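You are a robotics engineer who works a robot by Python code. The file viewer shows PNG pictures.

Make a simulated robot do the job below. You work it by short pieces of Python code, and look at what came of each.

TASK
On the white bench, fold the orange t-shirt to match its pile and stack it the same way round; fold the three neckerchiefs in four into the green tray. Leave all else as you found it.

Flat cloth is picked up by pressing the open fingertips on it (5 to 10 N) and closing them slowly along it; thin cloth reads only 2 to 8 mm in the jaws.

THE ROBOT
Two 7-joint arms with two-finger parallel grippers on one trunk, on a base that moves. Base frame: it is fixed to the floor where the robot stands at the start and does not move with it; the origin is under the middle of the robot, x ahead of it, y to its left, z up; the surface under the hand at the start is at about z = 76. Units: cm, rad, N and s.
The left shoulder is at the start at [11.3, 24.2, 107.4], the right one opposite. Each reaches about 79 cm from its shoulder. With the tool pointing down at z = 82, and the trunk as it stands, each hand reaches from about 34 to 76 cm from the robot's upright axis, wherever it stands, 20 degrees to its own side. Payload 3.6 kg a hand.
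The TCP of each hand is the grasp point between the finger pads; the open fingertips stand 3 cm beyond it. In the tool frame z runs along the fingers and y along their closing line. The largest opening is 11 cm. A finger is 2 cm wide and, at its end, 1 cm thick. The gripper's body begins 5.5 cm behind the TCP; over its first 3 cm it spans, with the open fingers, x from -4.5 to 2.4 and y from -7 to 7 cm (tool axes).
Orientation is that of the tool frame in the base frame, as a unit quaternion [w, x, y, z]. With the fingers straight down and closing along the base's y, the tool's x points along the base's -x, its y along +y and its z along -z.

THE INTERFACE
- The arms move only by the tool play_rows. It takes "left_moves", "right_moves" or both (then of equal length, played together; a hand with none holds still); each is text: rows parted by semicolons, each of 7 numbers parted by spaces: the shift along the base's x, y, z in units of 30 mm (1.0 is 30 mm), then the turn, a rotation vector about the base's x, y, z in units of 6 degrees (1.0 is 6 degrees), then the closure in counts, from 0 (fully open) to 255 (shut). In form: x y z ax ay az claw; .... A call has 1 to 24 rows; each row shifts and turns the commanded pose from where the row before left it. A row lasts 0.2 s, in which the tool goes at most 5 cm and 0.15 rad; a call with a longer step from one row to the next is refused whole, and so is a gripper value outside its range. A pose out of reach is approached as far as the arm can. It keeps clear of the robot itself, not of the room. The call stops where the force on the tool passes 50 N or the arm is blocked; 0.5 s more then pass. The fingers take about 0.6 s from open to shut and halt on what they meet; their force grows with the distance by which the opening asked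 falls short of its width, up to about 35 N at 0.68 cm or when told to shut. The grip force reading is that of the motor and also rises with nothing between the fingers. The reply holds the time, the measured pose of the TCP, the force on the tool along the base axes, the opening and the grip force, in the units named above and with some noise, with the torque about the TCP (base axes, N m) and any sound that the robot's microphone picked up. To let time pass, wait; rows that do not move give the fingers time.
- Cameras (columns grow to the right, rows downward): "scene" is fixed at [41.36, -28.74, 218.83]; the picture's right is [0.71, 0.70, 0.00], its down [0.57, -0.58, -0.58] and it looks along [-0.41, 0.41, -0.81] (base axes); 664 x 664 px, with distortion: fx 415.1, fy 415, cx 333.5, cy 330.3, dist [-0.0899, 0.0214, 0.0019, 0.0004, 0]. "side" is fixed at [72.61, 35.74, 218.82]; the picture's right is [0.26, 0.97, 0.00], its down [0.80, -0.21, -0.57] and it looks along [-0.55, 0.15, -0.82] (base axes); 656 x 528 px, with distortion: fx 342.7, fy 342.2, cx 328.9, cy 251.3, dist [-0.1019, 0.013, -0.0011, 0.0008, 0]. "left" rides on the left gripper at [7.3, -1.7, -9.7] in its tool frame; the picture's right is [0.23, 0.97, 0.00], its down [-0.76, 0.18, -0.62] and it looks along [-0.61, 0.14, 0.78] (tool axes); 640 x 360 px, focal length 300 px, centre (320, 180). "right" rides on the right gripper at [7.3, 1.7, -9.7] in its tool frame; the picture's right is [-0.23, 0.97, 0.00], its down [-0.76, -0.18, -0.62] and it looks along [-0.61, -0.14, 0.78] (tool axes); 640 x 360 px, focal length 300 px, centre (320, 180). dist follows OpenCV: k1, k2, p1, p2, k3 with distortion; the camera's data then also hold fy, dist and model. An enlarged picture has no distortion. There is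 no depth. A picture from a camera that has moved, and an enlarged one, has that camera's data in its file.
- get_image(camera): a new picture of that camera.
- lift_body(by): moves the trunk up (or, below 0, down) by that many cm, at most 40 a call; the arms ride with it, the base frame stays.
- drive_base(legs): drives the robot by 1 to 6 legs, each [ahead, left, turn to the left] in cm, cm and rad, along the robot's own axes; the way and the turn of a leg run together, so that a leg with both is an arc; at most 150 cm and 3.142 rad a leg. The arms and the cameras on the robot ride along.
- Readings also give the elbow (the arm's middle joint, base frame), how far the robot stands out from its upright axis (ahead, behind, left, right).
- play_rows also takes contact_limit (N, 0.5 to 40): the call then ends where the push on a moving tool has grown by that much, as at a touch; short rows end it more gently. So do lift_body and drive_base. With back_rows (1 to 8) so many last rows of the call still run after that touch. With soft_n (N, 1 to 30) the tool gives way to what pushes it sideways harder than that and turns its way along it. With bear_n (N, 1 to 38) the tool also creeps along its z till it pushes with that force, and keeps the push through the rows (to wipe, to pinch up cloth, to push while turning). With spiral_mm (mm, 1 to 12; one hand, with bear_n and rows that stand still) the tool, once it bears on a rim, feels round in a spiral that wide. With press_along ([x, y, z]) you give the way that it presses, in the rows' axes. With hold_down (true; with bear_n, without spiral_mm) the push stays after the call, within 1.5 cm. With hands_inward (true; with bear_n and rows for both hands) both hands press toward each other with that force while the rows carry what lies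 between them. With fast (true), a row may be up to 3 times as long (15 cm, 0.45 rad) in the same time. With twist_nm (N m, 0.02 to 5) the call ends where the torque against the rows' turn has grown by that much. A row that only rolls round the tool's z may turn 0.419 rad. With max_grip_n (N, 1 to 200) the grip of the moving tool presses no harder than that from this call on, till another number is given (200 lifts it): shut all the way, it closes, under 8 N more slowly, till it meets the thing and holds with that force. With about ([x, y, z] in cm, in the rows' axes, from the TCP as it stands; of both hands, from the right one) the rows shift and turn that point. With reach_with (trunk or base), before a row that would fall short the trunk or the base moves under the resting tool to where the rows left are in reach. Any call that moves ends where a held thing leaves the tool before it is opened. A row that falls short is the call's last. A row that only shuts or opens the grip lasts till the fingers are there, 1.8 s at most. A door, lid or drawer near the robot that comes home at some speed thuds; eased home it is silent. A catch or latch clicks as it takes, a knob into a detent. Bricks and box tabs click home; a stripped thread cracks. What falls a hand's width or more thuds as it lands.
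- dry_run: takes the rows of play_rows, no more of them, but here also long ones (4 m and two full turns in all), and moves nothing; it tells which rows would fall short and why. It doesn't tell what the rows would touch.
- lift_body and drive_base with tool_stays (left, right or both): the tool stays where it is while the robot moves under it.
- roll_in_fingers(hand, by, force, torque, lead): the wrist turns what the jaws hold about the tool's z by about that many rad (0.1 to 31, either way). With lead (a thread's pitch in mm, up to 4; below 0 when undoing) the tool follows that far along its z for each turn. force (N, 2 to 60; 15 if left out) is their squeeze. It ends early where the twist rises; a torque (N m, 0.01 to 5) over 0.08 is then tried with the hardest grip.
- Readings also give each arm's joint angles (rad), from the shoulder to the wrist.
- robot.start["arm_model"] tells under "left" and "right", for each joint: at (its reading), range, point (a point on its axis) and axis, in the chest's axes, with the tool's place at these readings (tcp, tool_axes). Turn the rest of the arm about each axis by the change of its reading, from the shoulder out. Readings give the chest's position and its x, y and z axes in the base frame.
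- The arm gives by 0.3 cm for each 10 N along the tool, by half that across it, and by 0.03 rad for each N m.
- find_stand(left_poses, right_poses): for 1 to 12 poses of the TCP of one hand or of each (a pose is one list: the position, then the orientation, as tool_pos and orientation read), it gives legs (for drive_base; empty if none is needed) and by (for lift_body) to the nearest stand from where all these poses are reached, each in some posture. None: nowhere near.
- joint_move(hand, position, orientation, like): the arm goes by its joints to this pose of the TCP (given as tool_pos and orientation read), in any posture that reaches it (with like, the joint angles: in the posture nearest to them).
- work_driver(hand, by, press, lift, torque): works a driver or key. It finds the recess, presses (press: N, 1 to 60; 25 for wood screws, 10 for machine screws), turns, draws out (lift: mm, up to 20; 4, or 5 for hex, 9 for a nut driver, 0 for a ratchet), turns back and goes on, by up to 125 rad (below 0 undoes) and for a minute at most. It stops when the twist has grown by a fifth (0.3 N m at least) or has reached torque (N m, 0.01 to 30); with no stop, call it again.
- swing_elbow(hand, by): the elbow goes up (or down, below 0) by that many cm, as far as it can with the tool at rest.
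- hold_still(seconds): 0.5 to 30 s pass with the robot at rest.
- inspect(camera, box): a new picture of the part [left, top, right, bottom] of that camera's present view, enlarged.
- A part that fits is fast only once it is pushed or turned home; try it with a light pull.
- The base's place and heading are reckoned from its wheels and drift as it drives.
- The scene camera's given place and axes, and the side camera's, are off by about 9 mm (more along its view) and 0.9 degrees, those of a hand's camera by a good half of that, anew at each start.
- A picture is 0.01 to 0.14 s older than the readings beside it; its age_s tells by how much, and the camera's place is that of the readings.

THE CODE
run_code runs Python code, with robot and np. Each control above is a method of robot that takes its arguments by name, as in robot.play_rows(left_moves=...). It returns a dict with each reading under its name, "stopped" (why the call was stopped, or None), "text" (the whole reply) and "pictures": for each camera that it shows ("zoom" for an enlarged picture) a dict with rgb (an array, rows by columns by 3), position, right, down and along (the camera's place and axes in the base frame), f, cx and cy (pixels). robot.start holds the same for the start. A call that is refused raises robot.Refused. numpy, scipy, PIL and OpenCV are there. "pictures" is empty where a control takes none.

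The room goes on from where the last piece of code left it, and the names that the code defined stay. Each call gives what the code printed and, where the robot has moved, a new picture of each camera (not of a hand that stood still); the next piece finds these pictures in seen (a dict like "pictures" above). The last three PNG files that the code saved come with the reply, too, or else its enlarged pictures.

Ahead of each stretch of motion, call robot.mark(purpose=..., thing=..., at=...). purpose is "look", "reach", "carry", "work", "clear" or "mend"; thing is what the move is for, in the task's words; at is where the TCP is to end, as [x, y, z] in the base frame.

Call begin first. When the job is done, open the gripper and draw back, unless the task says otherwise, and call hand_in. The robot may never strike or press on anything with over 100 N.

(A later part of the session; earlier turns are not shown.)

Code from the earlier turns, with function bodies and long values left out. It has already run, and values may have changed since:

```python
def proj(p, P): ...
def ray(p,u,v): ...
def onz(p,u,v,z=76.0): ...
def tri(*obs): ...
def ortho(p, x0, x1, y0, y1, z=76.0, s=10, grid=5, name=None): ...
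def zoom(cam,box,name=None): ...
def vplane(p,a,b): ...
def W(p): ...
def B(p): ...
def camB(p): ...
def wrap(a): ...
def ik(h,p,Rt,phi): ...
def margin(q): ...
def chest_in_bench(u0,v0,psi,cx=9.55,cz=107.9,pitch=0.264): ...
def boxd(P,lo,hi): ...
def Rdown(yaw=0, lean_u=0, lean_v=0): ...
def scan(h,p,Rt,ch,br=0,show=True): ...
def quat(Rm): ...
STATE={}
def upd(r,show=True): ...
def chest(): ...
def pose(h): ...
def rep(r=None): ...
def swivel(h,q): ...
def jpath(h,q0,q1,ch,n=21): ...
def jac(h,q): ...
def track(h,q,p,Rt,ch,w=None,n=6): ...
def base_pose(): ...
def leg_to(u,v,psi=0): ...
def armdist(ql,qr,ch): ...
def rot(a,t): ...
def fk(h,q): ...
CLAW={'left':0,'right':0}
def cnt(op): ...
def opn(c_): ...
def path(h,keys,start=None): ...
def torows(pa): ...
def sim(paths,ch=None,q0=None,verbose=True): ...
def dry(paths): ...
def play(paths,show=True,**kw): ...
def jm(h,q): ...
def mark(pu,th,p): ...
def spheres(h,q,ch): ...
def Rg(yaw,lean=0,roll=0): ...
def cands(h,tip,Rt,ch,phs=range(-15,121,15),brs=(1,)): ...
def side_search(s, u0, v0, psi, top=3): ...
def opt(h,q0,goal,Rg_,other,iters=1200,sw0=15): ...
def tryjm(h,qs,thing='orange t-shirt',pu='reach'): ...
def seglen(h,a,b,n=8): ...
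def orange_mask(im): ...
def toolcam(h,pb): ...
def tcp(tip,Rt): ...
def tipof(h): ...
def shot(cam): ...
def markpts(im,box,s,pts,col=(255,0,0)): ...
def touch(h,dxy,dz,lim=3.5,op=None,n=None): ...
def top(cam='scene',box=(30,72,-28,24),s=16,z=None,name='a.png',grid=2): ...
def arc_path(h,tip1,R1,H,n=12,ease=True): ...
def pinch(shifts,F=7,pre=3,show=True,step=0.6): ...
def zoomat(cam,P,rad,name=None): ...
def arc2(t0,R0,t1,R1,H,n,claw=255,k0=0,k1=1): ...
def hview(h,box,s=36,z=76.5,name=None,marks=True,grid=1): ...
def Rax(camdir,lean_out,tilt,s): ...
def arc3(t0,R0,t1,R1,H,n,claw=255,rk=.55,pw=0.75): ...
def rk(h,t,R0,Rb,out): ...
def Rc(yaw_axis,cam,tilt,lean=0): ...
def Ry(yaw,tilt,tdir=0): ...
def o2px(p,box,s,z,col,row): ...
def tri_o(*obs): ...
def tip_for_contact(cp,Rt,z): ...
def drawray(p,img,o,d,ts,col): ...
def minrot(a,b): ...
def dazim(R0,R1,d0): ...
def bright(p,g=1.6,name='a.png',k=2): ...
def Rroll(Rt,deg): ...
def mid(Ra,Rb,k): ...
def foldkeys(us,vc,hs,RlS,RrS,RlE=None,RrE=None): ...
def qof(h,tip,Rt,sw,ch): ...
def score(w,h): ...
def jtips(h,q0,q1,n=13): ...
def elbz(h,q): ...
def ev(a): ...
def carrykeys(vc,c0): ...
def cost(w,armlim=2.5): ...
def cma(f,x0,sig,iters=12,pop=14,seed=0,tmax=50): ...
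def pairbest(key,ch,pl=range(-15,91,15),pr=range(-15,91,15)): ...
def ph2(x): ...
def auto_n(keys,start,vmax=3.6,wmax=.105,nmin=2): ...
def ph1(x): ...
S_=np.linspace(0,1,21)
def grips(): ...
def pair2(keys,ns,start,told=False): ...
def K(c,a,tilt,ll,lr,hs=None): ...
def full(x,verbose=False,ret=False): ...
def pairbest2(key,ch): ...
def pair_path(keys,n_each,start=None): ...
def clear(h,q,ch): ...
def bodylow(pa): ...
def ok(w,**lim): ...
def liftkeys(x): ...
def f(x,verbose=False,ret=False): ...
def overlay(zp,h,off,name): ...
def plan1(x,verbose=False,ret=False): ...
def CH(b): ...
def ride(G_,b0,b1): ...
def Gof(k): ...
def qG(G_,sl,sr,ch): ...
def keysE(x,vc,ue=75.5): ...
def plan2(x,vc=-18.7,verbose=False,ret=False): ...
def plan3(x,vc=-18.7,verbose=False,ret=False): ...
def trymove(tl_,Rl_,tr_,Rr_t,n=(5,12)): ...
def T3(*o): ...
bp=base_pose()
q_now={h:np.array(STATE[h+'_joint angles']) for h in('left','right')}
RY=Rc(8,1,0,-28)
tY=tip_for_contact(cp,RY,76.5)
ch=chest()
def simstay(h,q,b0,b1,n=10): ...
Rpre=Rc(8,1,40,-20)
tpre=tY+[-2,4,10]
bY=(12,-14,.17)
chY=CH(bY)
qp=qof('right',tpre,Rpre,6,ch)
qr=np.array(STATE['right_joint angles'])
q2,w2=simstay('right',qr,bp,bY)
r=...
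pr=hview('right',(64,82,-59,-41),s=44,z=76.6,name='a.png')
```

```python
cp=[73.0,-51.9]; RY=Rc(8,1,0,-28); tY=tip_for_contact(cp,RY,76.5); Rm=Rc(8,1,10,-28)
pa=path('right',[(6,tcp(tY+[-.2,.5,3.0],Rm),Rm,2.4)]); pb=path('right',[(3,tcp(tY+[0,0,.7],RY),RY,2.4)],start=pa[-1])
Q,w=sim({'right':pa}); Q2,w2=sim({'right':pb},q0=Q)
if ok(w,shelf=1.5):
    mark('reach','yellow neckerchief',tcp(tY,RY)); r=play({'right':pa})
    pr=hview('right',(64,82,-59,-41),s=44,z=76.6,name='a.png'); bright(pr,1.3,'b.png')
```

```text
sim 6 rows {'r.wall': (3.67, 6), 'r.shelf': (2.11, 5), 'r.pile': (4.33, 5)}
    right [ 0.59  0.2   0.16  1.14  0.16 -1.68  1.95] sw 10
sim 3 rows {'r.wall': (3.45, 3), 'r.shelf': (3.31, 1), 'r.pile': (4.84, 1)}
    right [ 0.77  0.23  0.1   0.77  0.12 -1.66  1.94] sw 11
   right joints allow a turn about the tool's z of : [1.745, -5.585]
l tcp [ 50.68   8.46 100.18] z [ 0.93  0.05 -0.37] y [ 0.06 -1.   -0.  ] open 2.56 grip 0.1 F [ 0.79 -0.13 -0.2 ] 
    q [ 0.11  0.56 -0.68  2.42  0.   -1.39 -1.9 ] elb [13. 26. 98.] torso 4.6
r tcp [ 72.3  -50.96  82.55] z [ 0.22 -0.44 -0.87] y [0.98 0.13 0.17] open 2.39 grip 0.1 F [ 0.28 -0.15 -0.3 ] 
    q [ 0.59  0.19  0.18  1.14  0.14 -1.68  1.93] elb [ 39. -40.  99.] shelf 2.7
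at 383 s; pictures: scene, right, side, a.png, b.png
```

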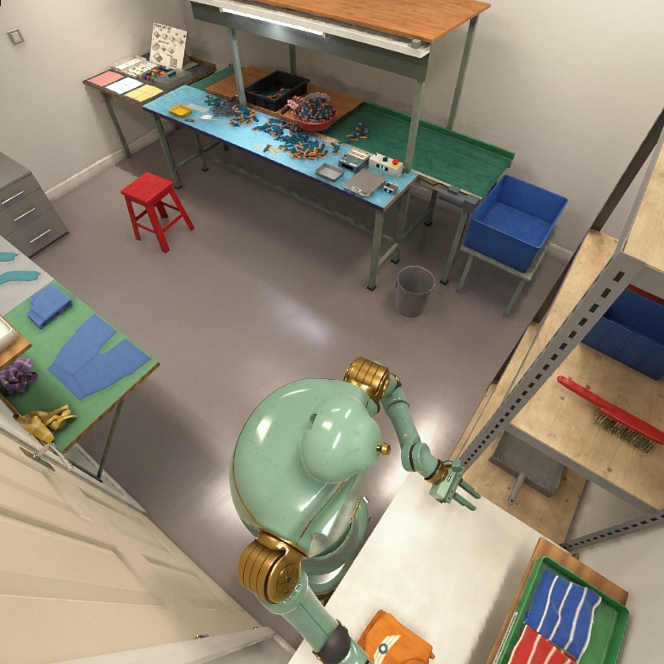

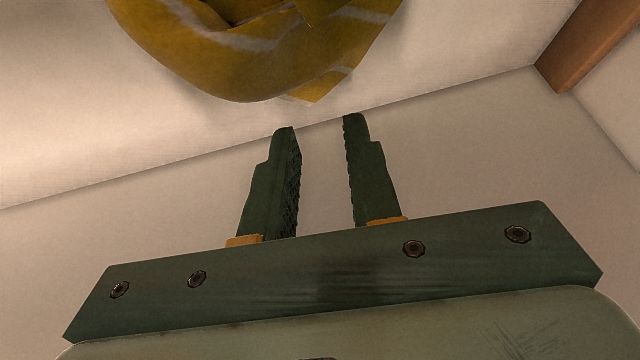

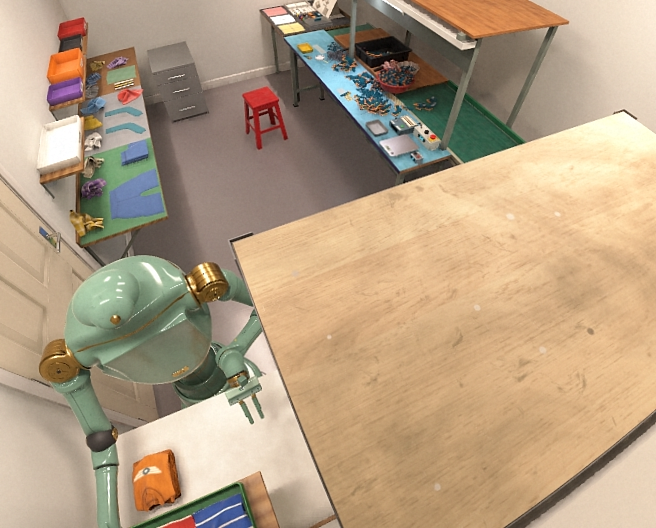

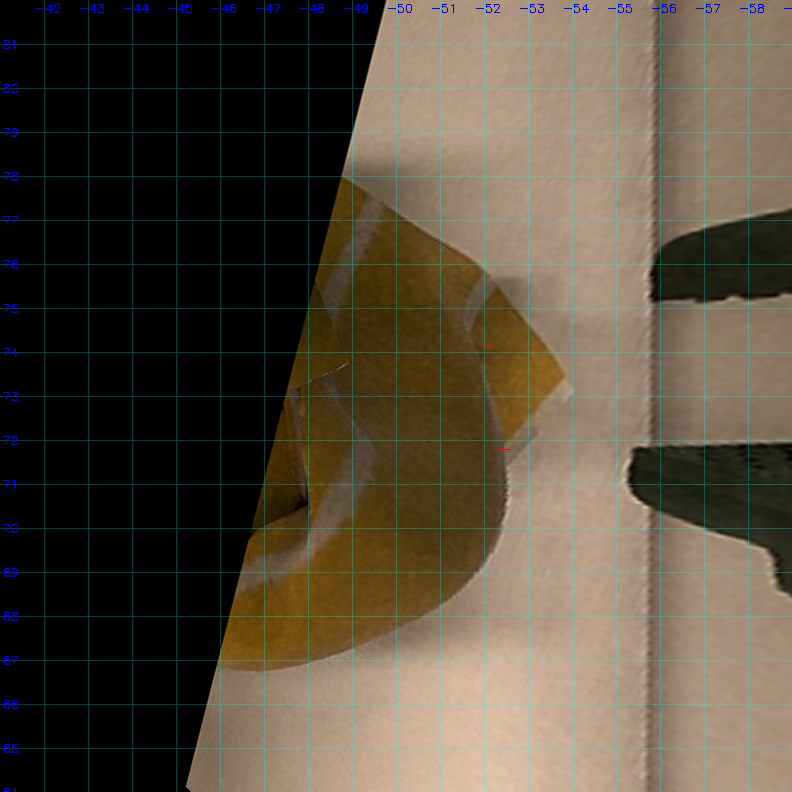

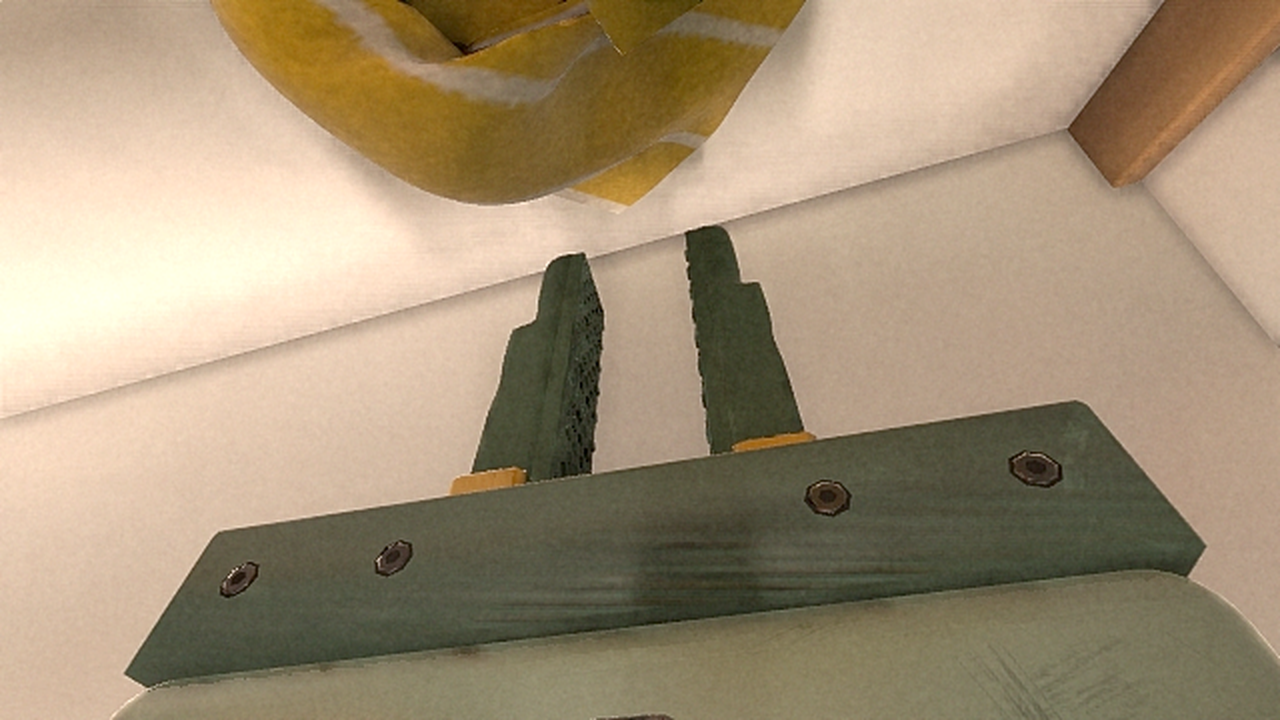

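```python
cp=[73.1,-51.85]; RY=Rc(6,1,0,-28); tY=tip_for_contact(cp,RY,76.5)
pb=path('right',[(4,tcp(tY+[0,0,.6],RY),RY,2.4)]); Q2,w2=sim({'right':pb})
if ok(w2,shelf=1.5):
    mark('reach','yellow neckerchief',tcp(tY,RY)); r=play({'right':pb},show=False); print(r['stopped'],B(STATE['right_contact_force']))
    if not r['stopped']:
        r=pinch({'right':np.zeros(3)},pre=4); print(tipof('right'))
        zr=zoomat('right',tipof('right'),5); bright(zr,1.7,'a.png')
```

```text
sim 4 rows {'r.wall': (3.51, 4), 'r.shelf': (3.18, 1), 'r.pile': (4.79, 1)}
    right [ 0.79  0.21  0.13  0.72  0.09 -1.65  1.96] sw 9
None [ 0.46 -0.28  0.  ]
   left_mean force : [0.75, 0.06, -0.22]
   right_mean force : [0.4, -0.35, 4.57]
   right joints allow a turn about the tool's z of : [1.222, -5.236]
l tcp [ 50.63   8.49 100.19] z [ 0.93  0.05 -0.37] y [ 0.06 -1.   -0.  ] open 2.56 grip 0.1 F [ 0.72  0.09 -0.1 ] 
    q [ 0.11  0.56 -0.68  2.42  0.   -1.39 -1.9 ] elb [13. 26. 98.] torso 4.7
r tcp [ 73.07 -51.36  79.14] z [ 0.06 -0.47 -0.88] y [0.99 0.11 0.  ] open 0.0 grip 27.1 F [ 0.63 -0.51  6.9 ] 
    q [ 0.81  0.22  0.11  0.66  0.06 -1.58  1.96] elb [ 44. -40. 104.] wall 3.5
[ 73.23 -52.79  76.5 ]
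at 387 s; pictures: scene, right, side, a.png
```

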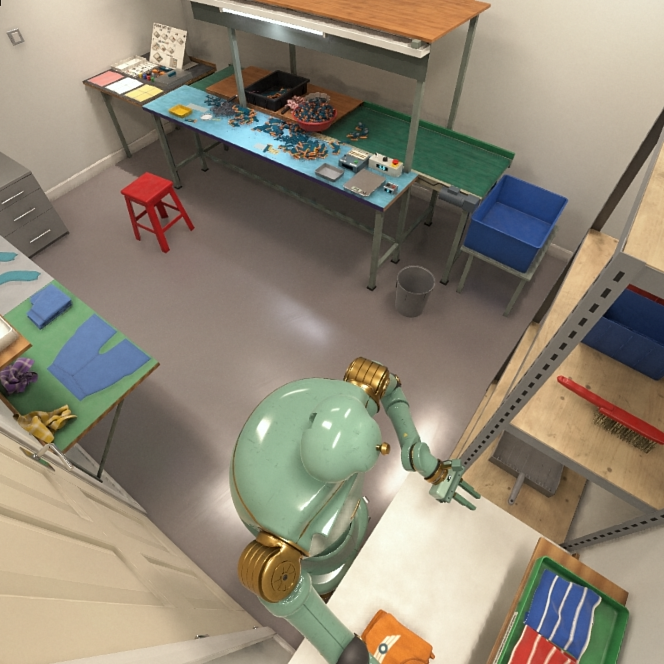

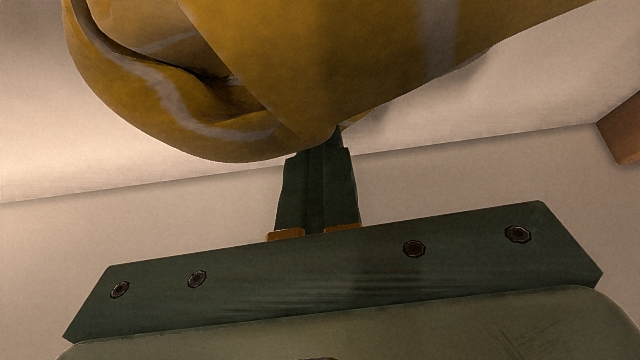

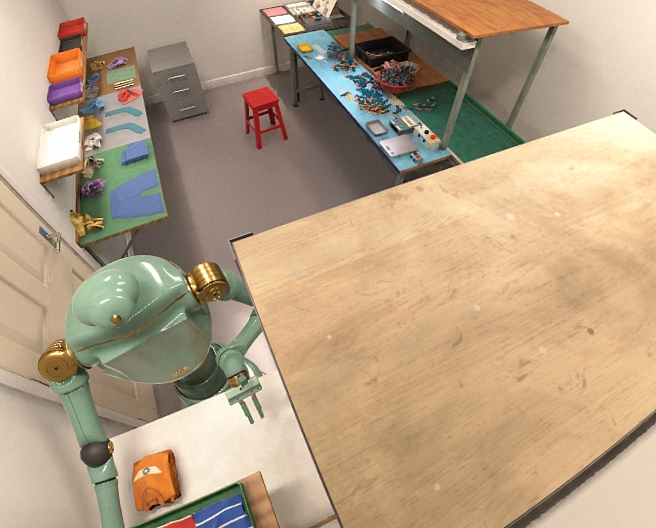

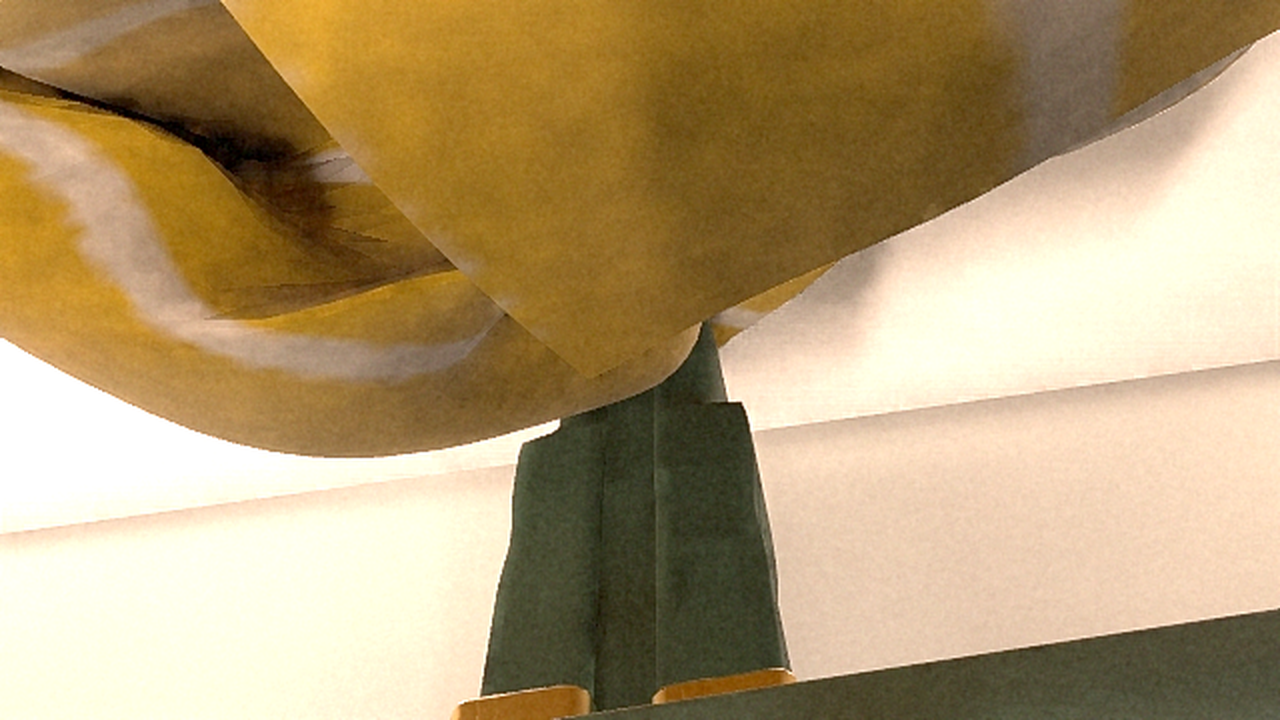

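```python
p0,R0=pose('right')
pa=path('right',[(2,p0+[0,0.2,1.6],None,None),(2,p0+[-.1,0.2,2.6],Rc(6,1,4,-28),2.6)]); Q,w=sim({'right':pa})
mark('mend','yellow neckerchief',pa[-1][0]); r=play({'right':pa})
pr=hview('right',(64,82,-59,-41),s=44,z=76.2,name='a.png'); zr=zoomat('right',tipof('right')+[0,0,-2],5); bright(zr,1.7,'b.png')
```

```text
sim 4 rows {'r.wall': (3.61, 4), 'r.shelf': (3.32, 4), 'r.pile': (4.94, 1)}
    right [ 0.72  0.2   0.17  0.91  0.1  -1.69  1.96] sw 7
   right joints allow a turn about the tool's z of : [1.396, -5.411]
l tcp [ 50.68   8.45 100.19] z [ 0.93  0.05 -0.37] y [ 0.06 -1.   -0.  ] open 2.56 grip 0.0 F [ 0.61  0.   -0.2 ] 
    q [ 0.11  0.56 -0.68  2.42  0.   -1.39 -1.9 ] elb [13. 26. 98.] torso 4.6
r tcp [ 72.94 -51.16  81.33] z [ 0.11 -0.45 -0.89] y [0.99 0.11 0.06] open 2.57 grip 0.0 F [ 0.38 -0.16 -0.1 ] 
    q [ 0.71  0.2   0.17  0.91  0.1  -1.68  1.95] elb [ 42. -40. 102.] wall 3.5
at 388 s; pictures: scene, right, side, a.png, b.png
```

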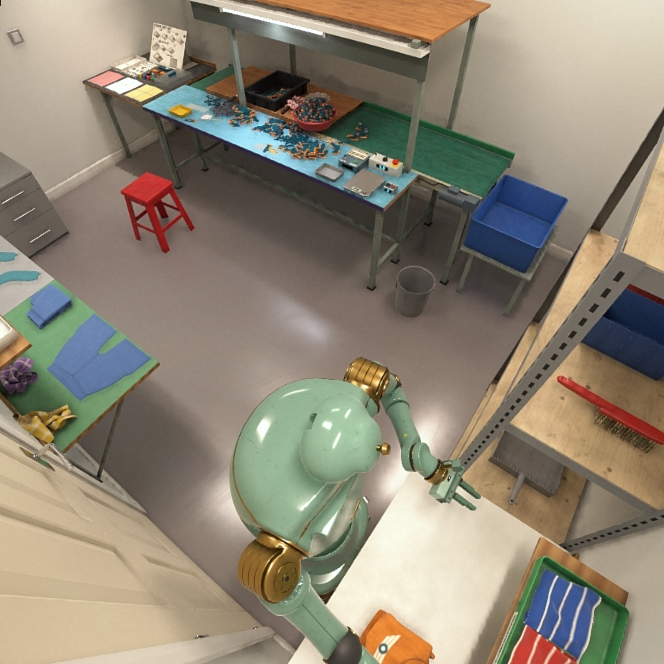

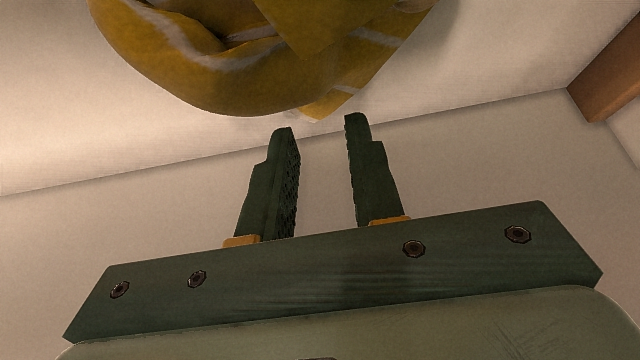

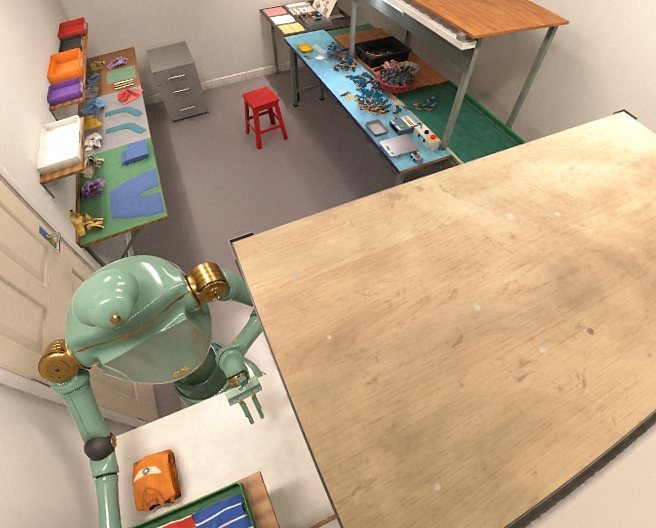

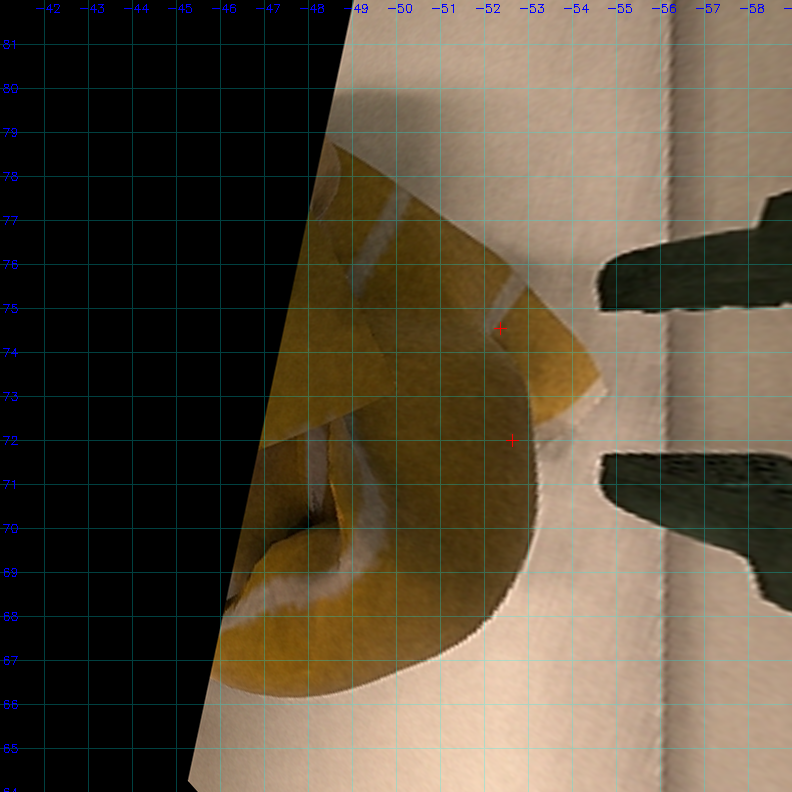

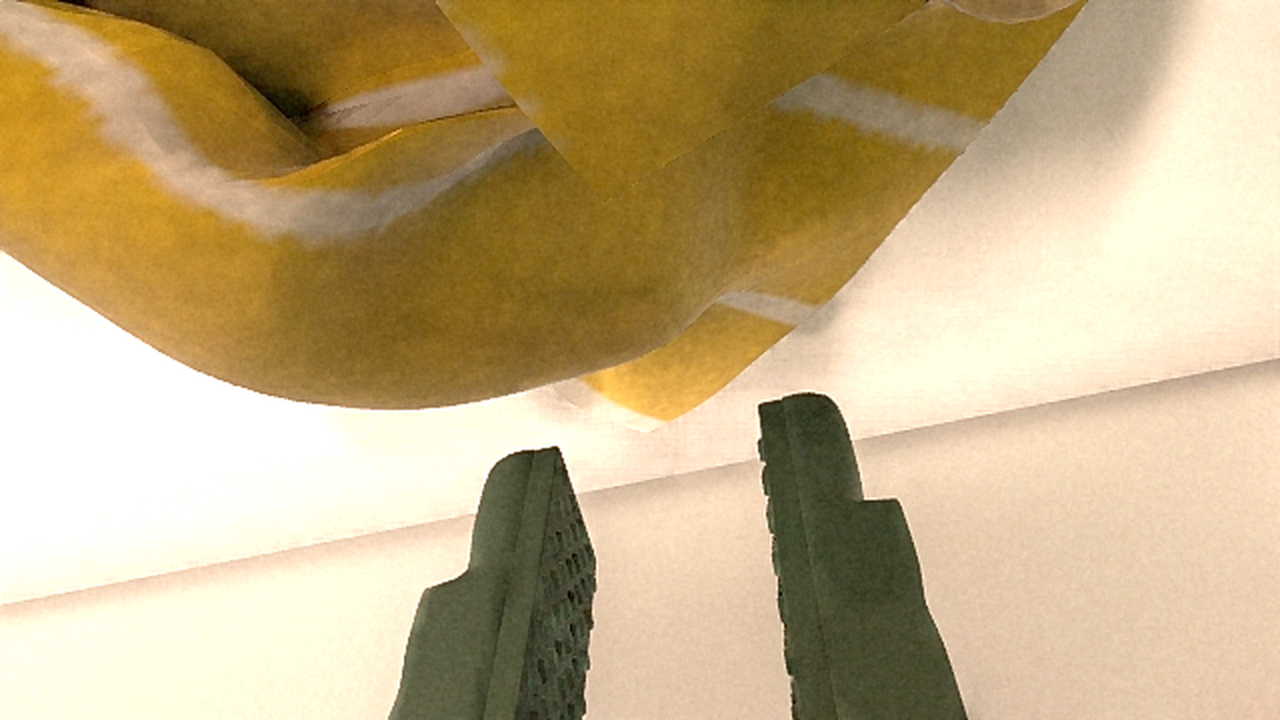

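```python
cp=[73.15,-51.9]; RY=Rc(4,1,0,-27); tY=tip_for_contact(cp,RY,76.15)
pb=path('right',[(3,tcp(tY+[0,0,.15],RY),RY,2.6)]); Q2,w2=sim({'right':pb})
if ok(w2,shelf=1.5):
    mark('mend','yellow neckerchief',tcp(tY,RY)); r=play({'right':pb},show=False); print(r['stopped'],B(STATE['right_contact_force']))
    p,Rt=pose('right'); r=play({'right':[(p,Rt,CLAW['right'])]*6},bear_n=8,press_along=[0,0,-1],show=False); F=B(STATE['right_contact_force']); print(F,tipof('right'),B(STATE['right_ft_torque']))
    if not r['stopped'] and F[2]>6:
        r=pinch({'right':np.zeros(3)},F=8,pre=1,step=.45); print(tipof('right'))
    zr=zoomat('right',tipof('right'),5); bright(zr,1.7,'a.png')
```

```text
sim 3 rows {'r.wall': (3.26, 3), 'r.shelf': (4.23, 1)}
    right [ 0.83  0.22  0.14  0.63  0.06 -1.6   1.98] sw 8
None [ 0.36 -0.26 -0.2 ]
[-1.26 -0.3   7.4 ] [ 73.3  -52.75  76.47] [-0.02  0.05 -0.01]
   left_mean force : [0.59, 0.14, -0.33]
   right_mean force : [0.09, -0.66, 7.98]
   right joints allow a turn about the tool's z of : [1.047, -5.236]
l tcp [ 50.65   8.49 100.18] z [ 0.93  0.05 -0.37] y [ 0.06 -1.   -0.  ] open 2.56 grip 0.1 F [ 0.51  0.02 -0.2 ] 
    q [ 0.11  0.56 -0.68  2.42  0.   -1.39 -1.9 ] elb [13. 26. 98.] torso 4.7
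r tcp [ 73.24 -51.37  79.15] z [ 0.03 -0.45 -0.89] y [1.   0.06 0.01] open 0.0 grip 27.1 F [ 0.79 -0.13  6.6 ] 
    q [ 0.85  0.22  0.13  0.59  0.05 -1.57  1.99] elb [ 45. -40. 105.] wall 3.3
[ 73.34 -52.73  76.48]
at 393 s; pictures: scene, right, side, a.png
```

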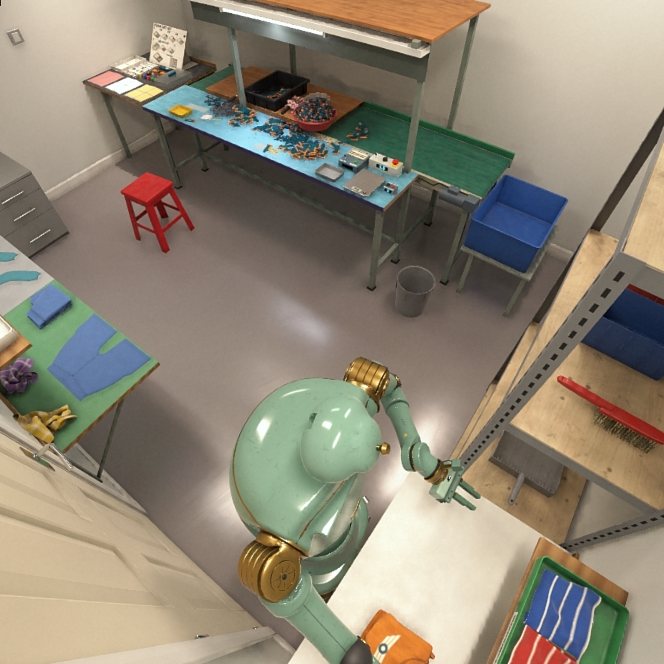

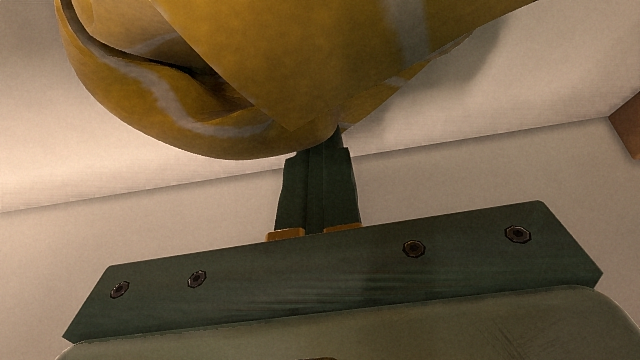

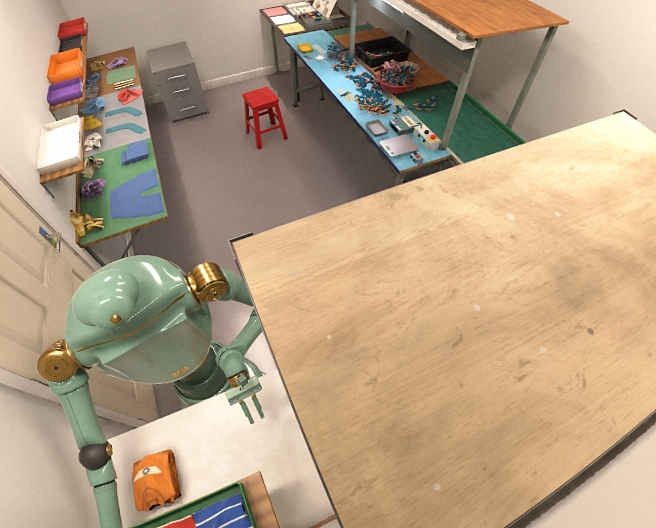

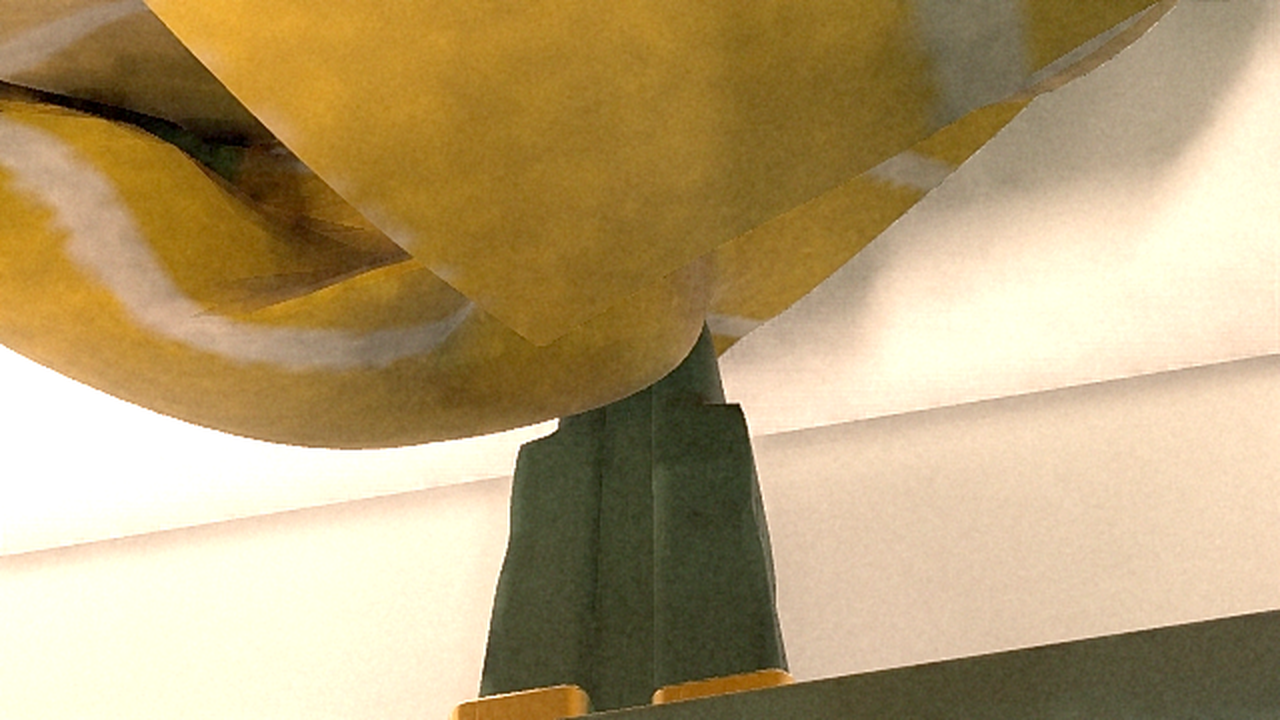

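```python
p0,R0=pose('right'); cp=[73.2,-50.7]; RY=Rc(3,1,0,-21); tY=tip_for_contact(cp,RY,76.1)
pa=path('right',[(2,p0+[0,0,1.5],None,None),(3,tcp(tY+[0,0,2.6],RY),RY,3.5),(1,None,None,None),(3,tcp(tY+[0,0,.15],RY),RY,3.5)]); Q,w=sim({'right':pa})
if ok(w,shelf=.5,wall=2.3):
    mark('mend','yellow neckerchief',tcp(tY,RY)); r=play({'right':pa},show=False); print(r['stopped'],B(STATE['right_contact_force']))
    p,Rt=pose('right'); r=play({'right':[(p,Rt,CLAW['right'])]*5},bear_n=8,press_along=[0,0,-1],show=False); F=B(STATE['right_contact_force']); print(F,tipof('right'),B(STATE['right_ft_torque']))
    zr=zoomat('right',tipof('right'),5); bright(zr,1.7,'a.png')
```

```text
sim 9 rows {'r.wall': (3.19, 9), 'r.shelf': (2.2, 5)}
    right [ 0.85  0.22  0.2   0.62  0.13 -1.61  1.94] sw 5
None [-0.11 -0.69  2.9 ]
[-1.19 -1.13  9.9 ] [ 73.18 -51.68  76.41] [-0.03  0.06  0.  ]
at 396 s; pictures: scene, right, side, a.png
```

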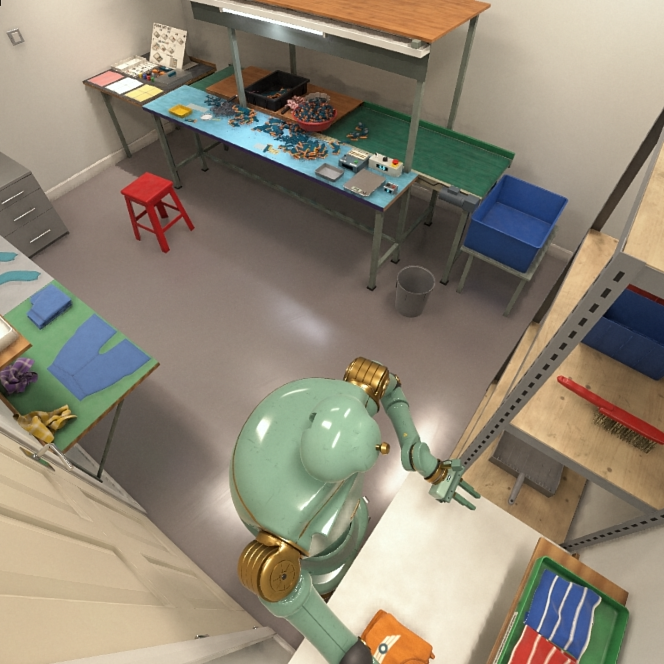

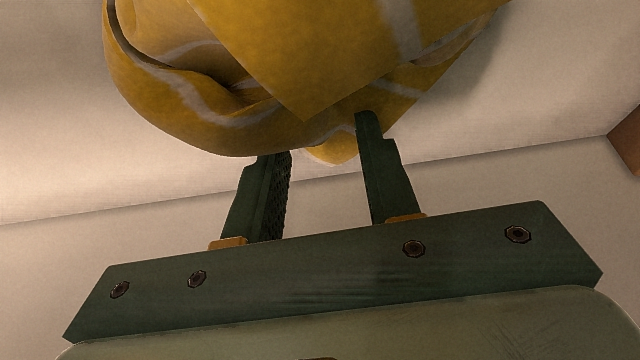

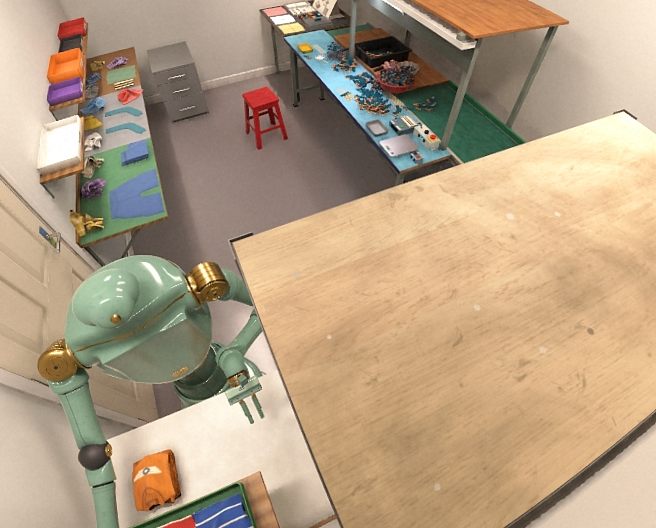

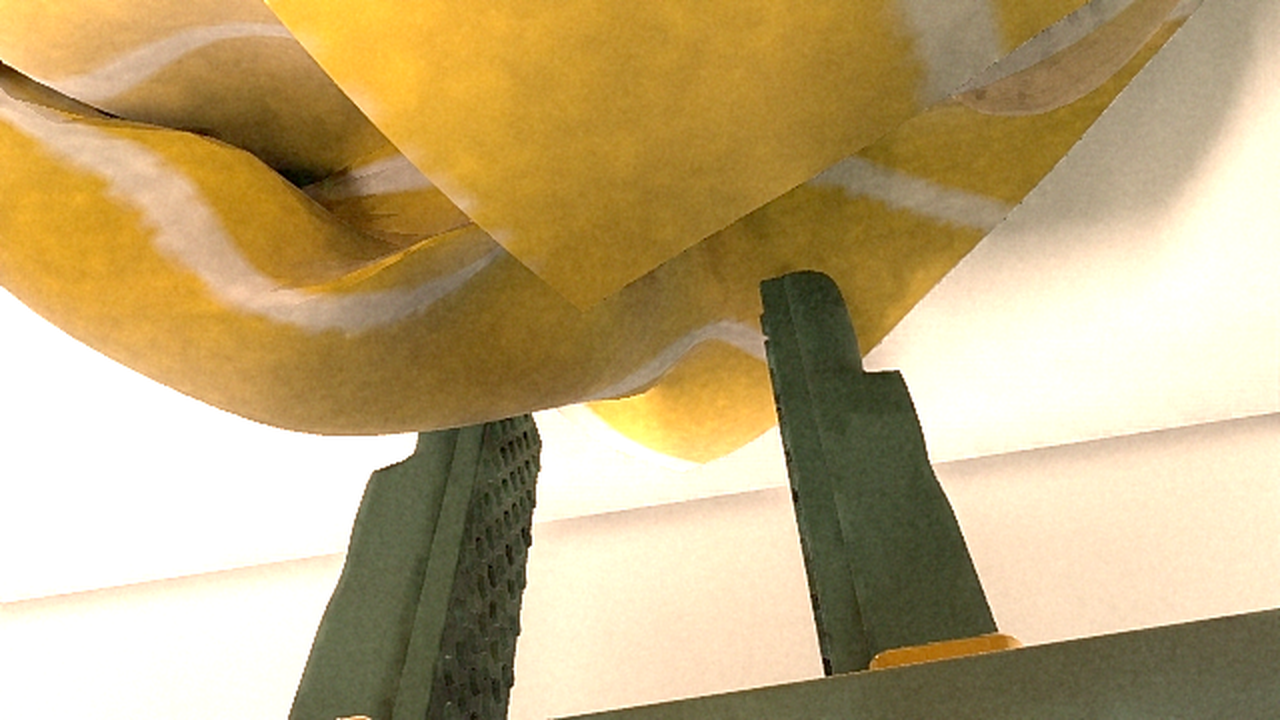

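```python
mark('mend','yellow neckerchief',pose('right')[0])
r=pinch({'right':np.zeros(3)},F=8,pre=0,step=.45); print(tipof('right'))
zr=zoomat('right',tipof('right'),5); bright(zr,1.7,'a.png')
```

```text
left_mean force : [0.69, 0.23, -0.32]
   right_mean force : [-0.17, -0.2, 7.89]
   right joints allow a turn about the tool's z of : [1.222, -5.236]
l tcp [ 50.62   8.49 100.21] z [ 0.93  0.05 -0.37] y [ 0.06 -1.   -0.  ] open 2.56 grip 0.1 F [ 0.74  0.19 -0.2 ] 
    q [ 0.11  0.56 -0.68  2.42  0.   -1.39 -1.9 ] elb [13. 26. 98.] torso 4.7
r tcp [ 73.15 -50.6   79.2 ] z [ 0.02 -0.36 -0.93] y [ 1.    0.05 -0.  ] open 0.2 grip 35.0 F [ 0.   -0.61  7.1 ] 
    q [ 0.85  0.22  0.21  0.61  0.12 -1.6   1.94] elb [ 45. -40. 105.] wall 3.2
[ 73.2  -51.68  76.4 ]
at 400 s; pictures: scene, right, side, a.png
```

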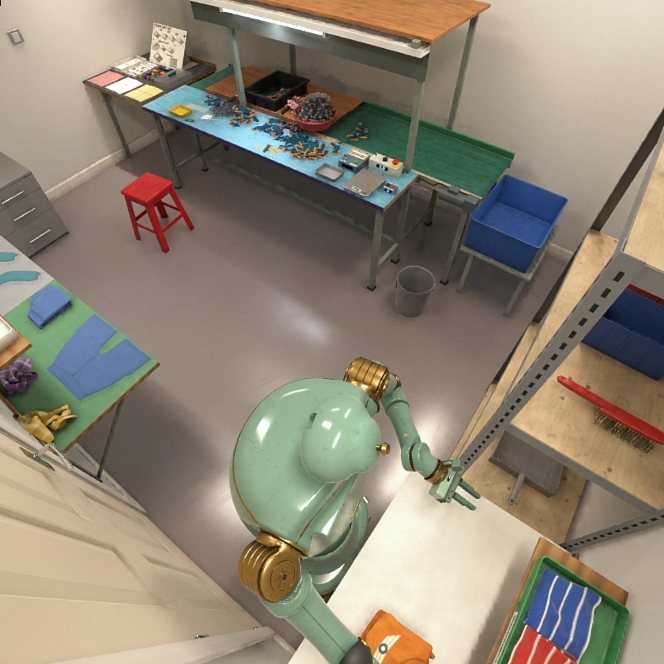

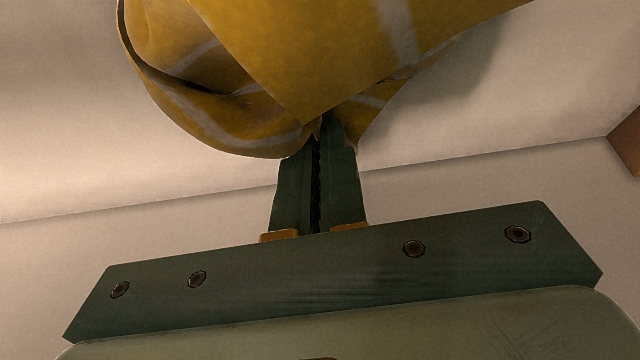

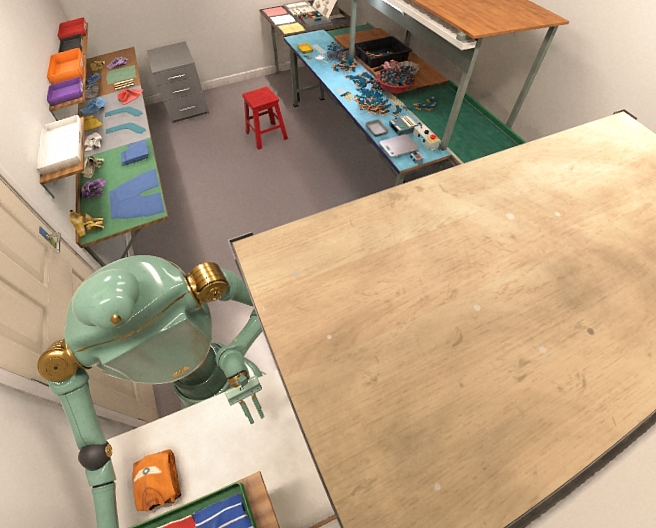

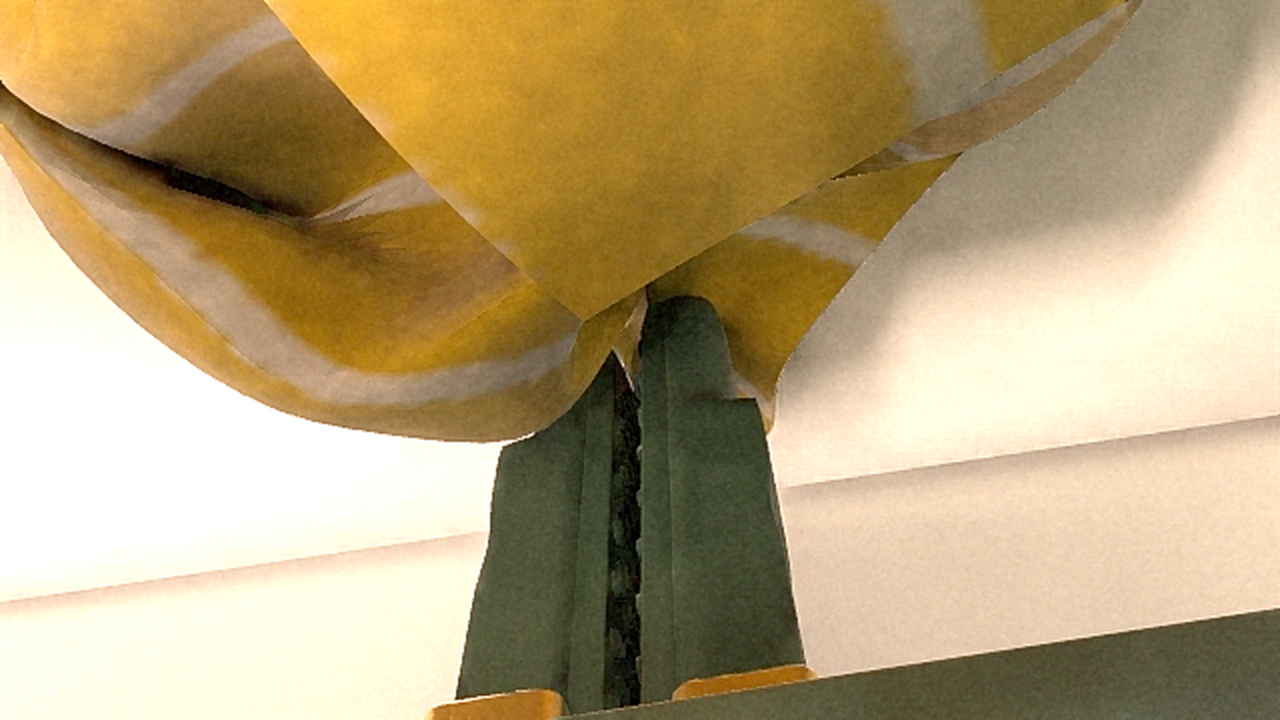

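```python
ks=[(3,[73.3,-50.6,79.5],Rc(3,1,14,-22)),(5,[74.5,-45,86.5],Rc(6,1,42,-18)),(5,[75.5,-30,92.5],Rc(12,1,62,-6)),(7,[72.5,-8,94],Rc(24,1,62,4))]
pa=path('right',[(n,tcp(t,Rt),Rt,0) for n,t,Rt in ks]); Q,w=sim({'right':pa}); print(ok(w))
bp=base_pose(); bF=(5.35,-7,0); chF=CH(bF)
for s in(.33,.66,1):
    b=np.array(bp)+(np.array(bF)-np.array(bp))*s; chs=CH(b); print({h:sorted([(round(float(v),1),k) for k,v in clear(h,Q[h],chs).items()])[:3] for h in Q})
RP=Rg(118,15,38); tP=np.array([57.9,0,116.]); qP=qof('right',tP,RP,64,chF); print(qP,jpath('right',Q['right'],qP,chF),min(armdist(Q['left'],Q['right']+(qP-Q['right'])*s,chF) for s in S_))
c,A=chF; print([(c+A@(fk('right',Q['right']+(qP-Q['right'])*s)[0]+3*fk('right',Q['right']+(qP-Q['right'])*s)[1][:,2])).round(0).tolist() for s in np.linspace(0,1,9)])
```

```text
sim 20 rows {'r.wall': (3.4, 1), 'r.shelf': (1.69, 18), 'r.torso': (-1.38, 20), 'r.pile': (2.58, 8)}
    right [ 0.34 -0.16 -0.27  1.68  0.25 -1.03  1.81] sw -10
NOT OK {'r.shelf': (1.69, 18), 'r.torso': (-1.38, 20)}
False
{'left': [(4.7, 'torso'), (6.6, 'post'), (8.5, 'camarm')], 'right': [(-1.4, 'torso'), (3.2, 'shelf'), (8.3, 'camarm')]}
{'left': [(4.7, 'torso'), (6.5, 'post'), (8.5, 'camarm')], 'right': [(-1.4, 'torso'), (5.1, 'shelf'), (8.3, 'camarm')]}
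{'left': [(4.7, 'torso'), (6.6, 'post'), (8.5, 'camarm')], 'right': [(-1.4, 'torso'), (7.4, 'shelf'), (8.3, 'camarm')]}
[ 1.63  0.13 -1.13  1.34  2.06 -1.87 -0.24] (np.float64(7.9), np.float64(95.2), {'post': 19.5, 'rackshelf': 19.3, 'wall': 17.5, 'shelf': 4.7, 'table': 15.2, 'torso': -1.4, 'camarm': 2.9, 'pile': 11.3, 'back': 26.0}) 9.628138004404036
[[66.0, -11.0, 94.0], [67.0, -5.0, 99.0], [66.0, -1.0, 103.0], [65.0, 3.0, 106.0], [63.0, 5.0, 108.0], [61.0, 5.0, 110.0], [60.0, 5.0, 112.0], [59.0, 3.0, 114.0], [58.0, -0.0, 116.0]]
at 400 s; pictures: none, as the robot has not moved
```

```python
def tipsB(h,q0,q1,ch,n=9):
    c,A=ch; return [(c+A@(fk(h,q0+(q1-q0)*s)[0]+3*fk(h,q0+(q1-q0)*s)[1][:,2])).round(0).tolist() for s in np.linspace(0,1,n)]
for end,Re in[([74,-22,93],Rc(10,1,58,-6)),([73,-18,93],Rc(10,1,55,-4)),([72,-18,92],Rc(0,1,55,-4))]:
    ks=[(3,[73.3,-50.6,79.5],Rc(3,1,14,-22)),(5,[74.5,-45,87],Rc(6,1,41,-18)),(4,[75,-34,91.5],Rc(8,1,55,-10)),(4,end,Re)]
    pa=path('right',[(n,tcp(t,Rt),Rt,0) for n,t,Rt in ks]); Q,w=sim({'right':pa}); print(ok(w))
    q2,w2=simstay('right',Q['right'],bp,bF); print(' stay',q2,round(swivel('right',q2)),w2)
    print(' jm',jpath('right',q2,qP,chF),min(armdist(Q['left'],q2+(qP-q2)*s,chF) for s in S_)); print(tipsB('right',q2,qP,chF))
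```

```text
sim 16 rows {'r.wall': (3.4, 1), 'r.shelf': (1.87, 5), 'r.torso': (-2.44, 16), 'r.pile': (3.17, 6)}
    right [ 0.28 -0.18 -0.1   1.8  -0.03 -1.17  2.02] sw -13
NOT OK {'r.torso': (-2.44, 16)}
False
 stay [ 0.58 -0.11 -0.14  1.38  0.11 -1.01  1.91] -4 {'shelf': 2.1, 'torso': -1.7}
 jm (np.float64(8.8), np.float64(94.3), {'post': 23.0, 'rackshelf': 21.6, 'wall': 17.5, 'shelf': -2.9, 'table': 15.7, 'torso': 1.8, 'camarm': 2.9, 'pile': 6.5, 'back': 18.8}) 17.926184018090026
[[74.0, -22.0, 93.0], [76.0, -15.0, 99.0], [75.0, -9.0, 104.0], [73.0, -4.0, 108.0], [70.0, -1.0, 111.0], [67.0, 1.0, 113.0], [64.0, 2.0, 114.0], [61.0, 2.0, 115.0], [58.0, -0.0, 116.0]]
sim 16 rows {'r.wall': (3.4, 1), 'r.shelf': (1.77, 15), 'r.torso': (-3.95, 16), 'r.pile': (3.17, 6)}
    right [ 0.3  -0.25 -0.14  1.77 -0.05 -1.24  2.04] sw -17
NOT OK {'r.shelf': (1.77, 15), 'r.torso': (-3.95, 16)}
False
 stay [ 0.58 -0.19 -0.15  1.38  0.1  -1.1   1.94] -8 {'shelf': 1.9, 'torso': -3.2}
 jm (np.float64(8.5), np.float64(94.5), {'post': 22.0, 'rackshelf': 20.6, 'wall': 17.5, 'shelf': -2.3, 'table': 16.3, 'torso': 0.5, 'camarm': 2.9, 'pile': 8.8, 'back': 19.5}) 16.865788732992822
[[73.0, -18.0, 93.0], [75.0, -12.0, 99.0], [74.0, -7.0, 104.0], [72.0, -2.0, 108.0], [69.0, 1.0, 111.0], [66.0, 3.0, 113.0], [63.0, 3.0, 114.0], [60.0, 2.0, 115.0], [58.0, -0.0, 116.0]]
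sim 16 rows {'r.wall': (3.4, 1), 'r.shelf': (1.87, 5), 'r.torso': (-6.62, 16), 'r.pile': (3.17, 6), 'r.jl': (0.04, 16)}
    right [ 0.27 -0.36 -0.14  1.72 -0.33 -1.21  2.22] sw -25
NOT OK {'r.torso': (-6.62, 16)}
False
 stay [ 0.55 -0.29 -0.13  1.36 -0.19 -1.08  2.14] -16 {'shelf': 3.2, 'torso': -5.9}
 jm (np.float64(9.6), np.float64(93.5), {'post': 21.2, 'rackshelf': 19.5, 'wall': 17.5, 'shelf': -2.1, 'table': 15.3, 'torso': -1.5, 'camarm': 2.8, 'pile': 9.4, 'back': 19.7}) 16.059711527930396
[[72.0, -18.0, 92.0], [74.0, -12.0, 98.0], [74.0, -7.0, 104.0], [73.0, -2.0, 108.0], [70.0, 1.0, 111.0], [67.0, 3.0, 113.0], [64.0, 3.0, 114.0], [61.0, 2.0, 115.0], [58.0, -0.0, 116.0]]
at 400 s; pictures: none, as the robot has not moved
```

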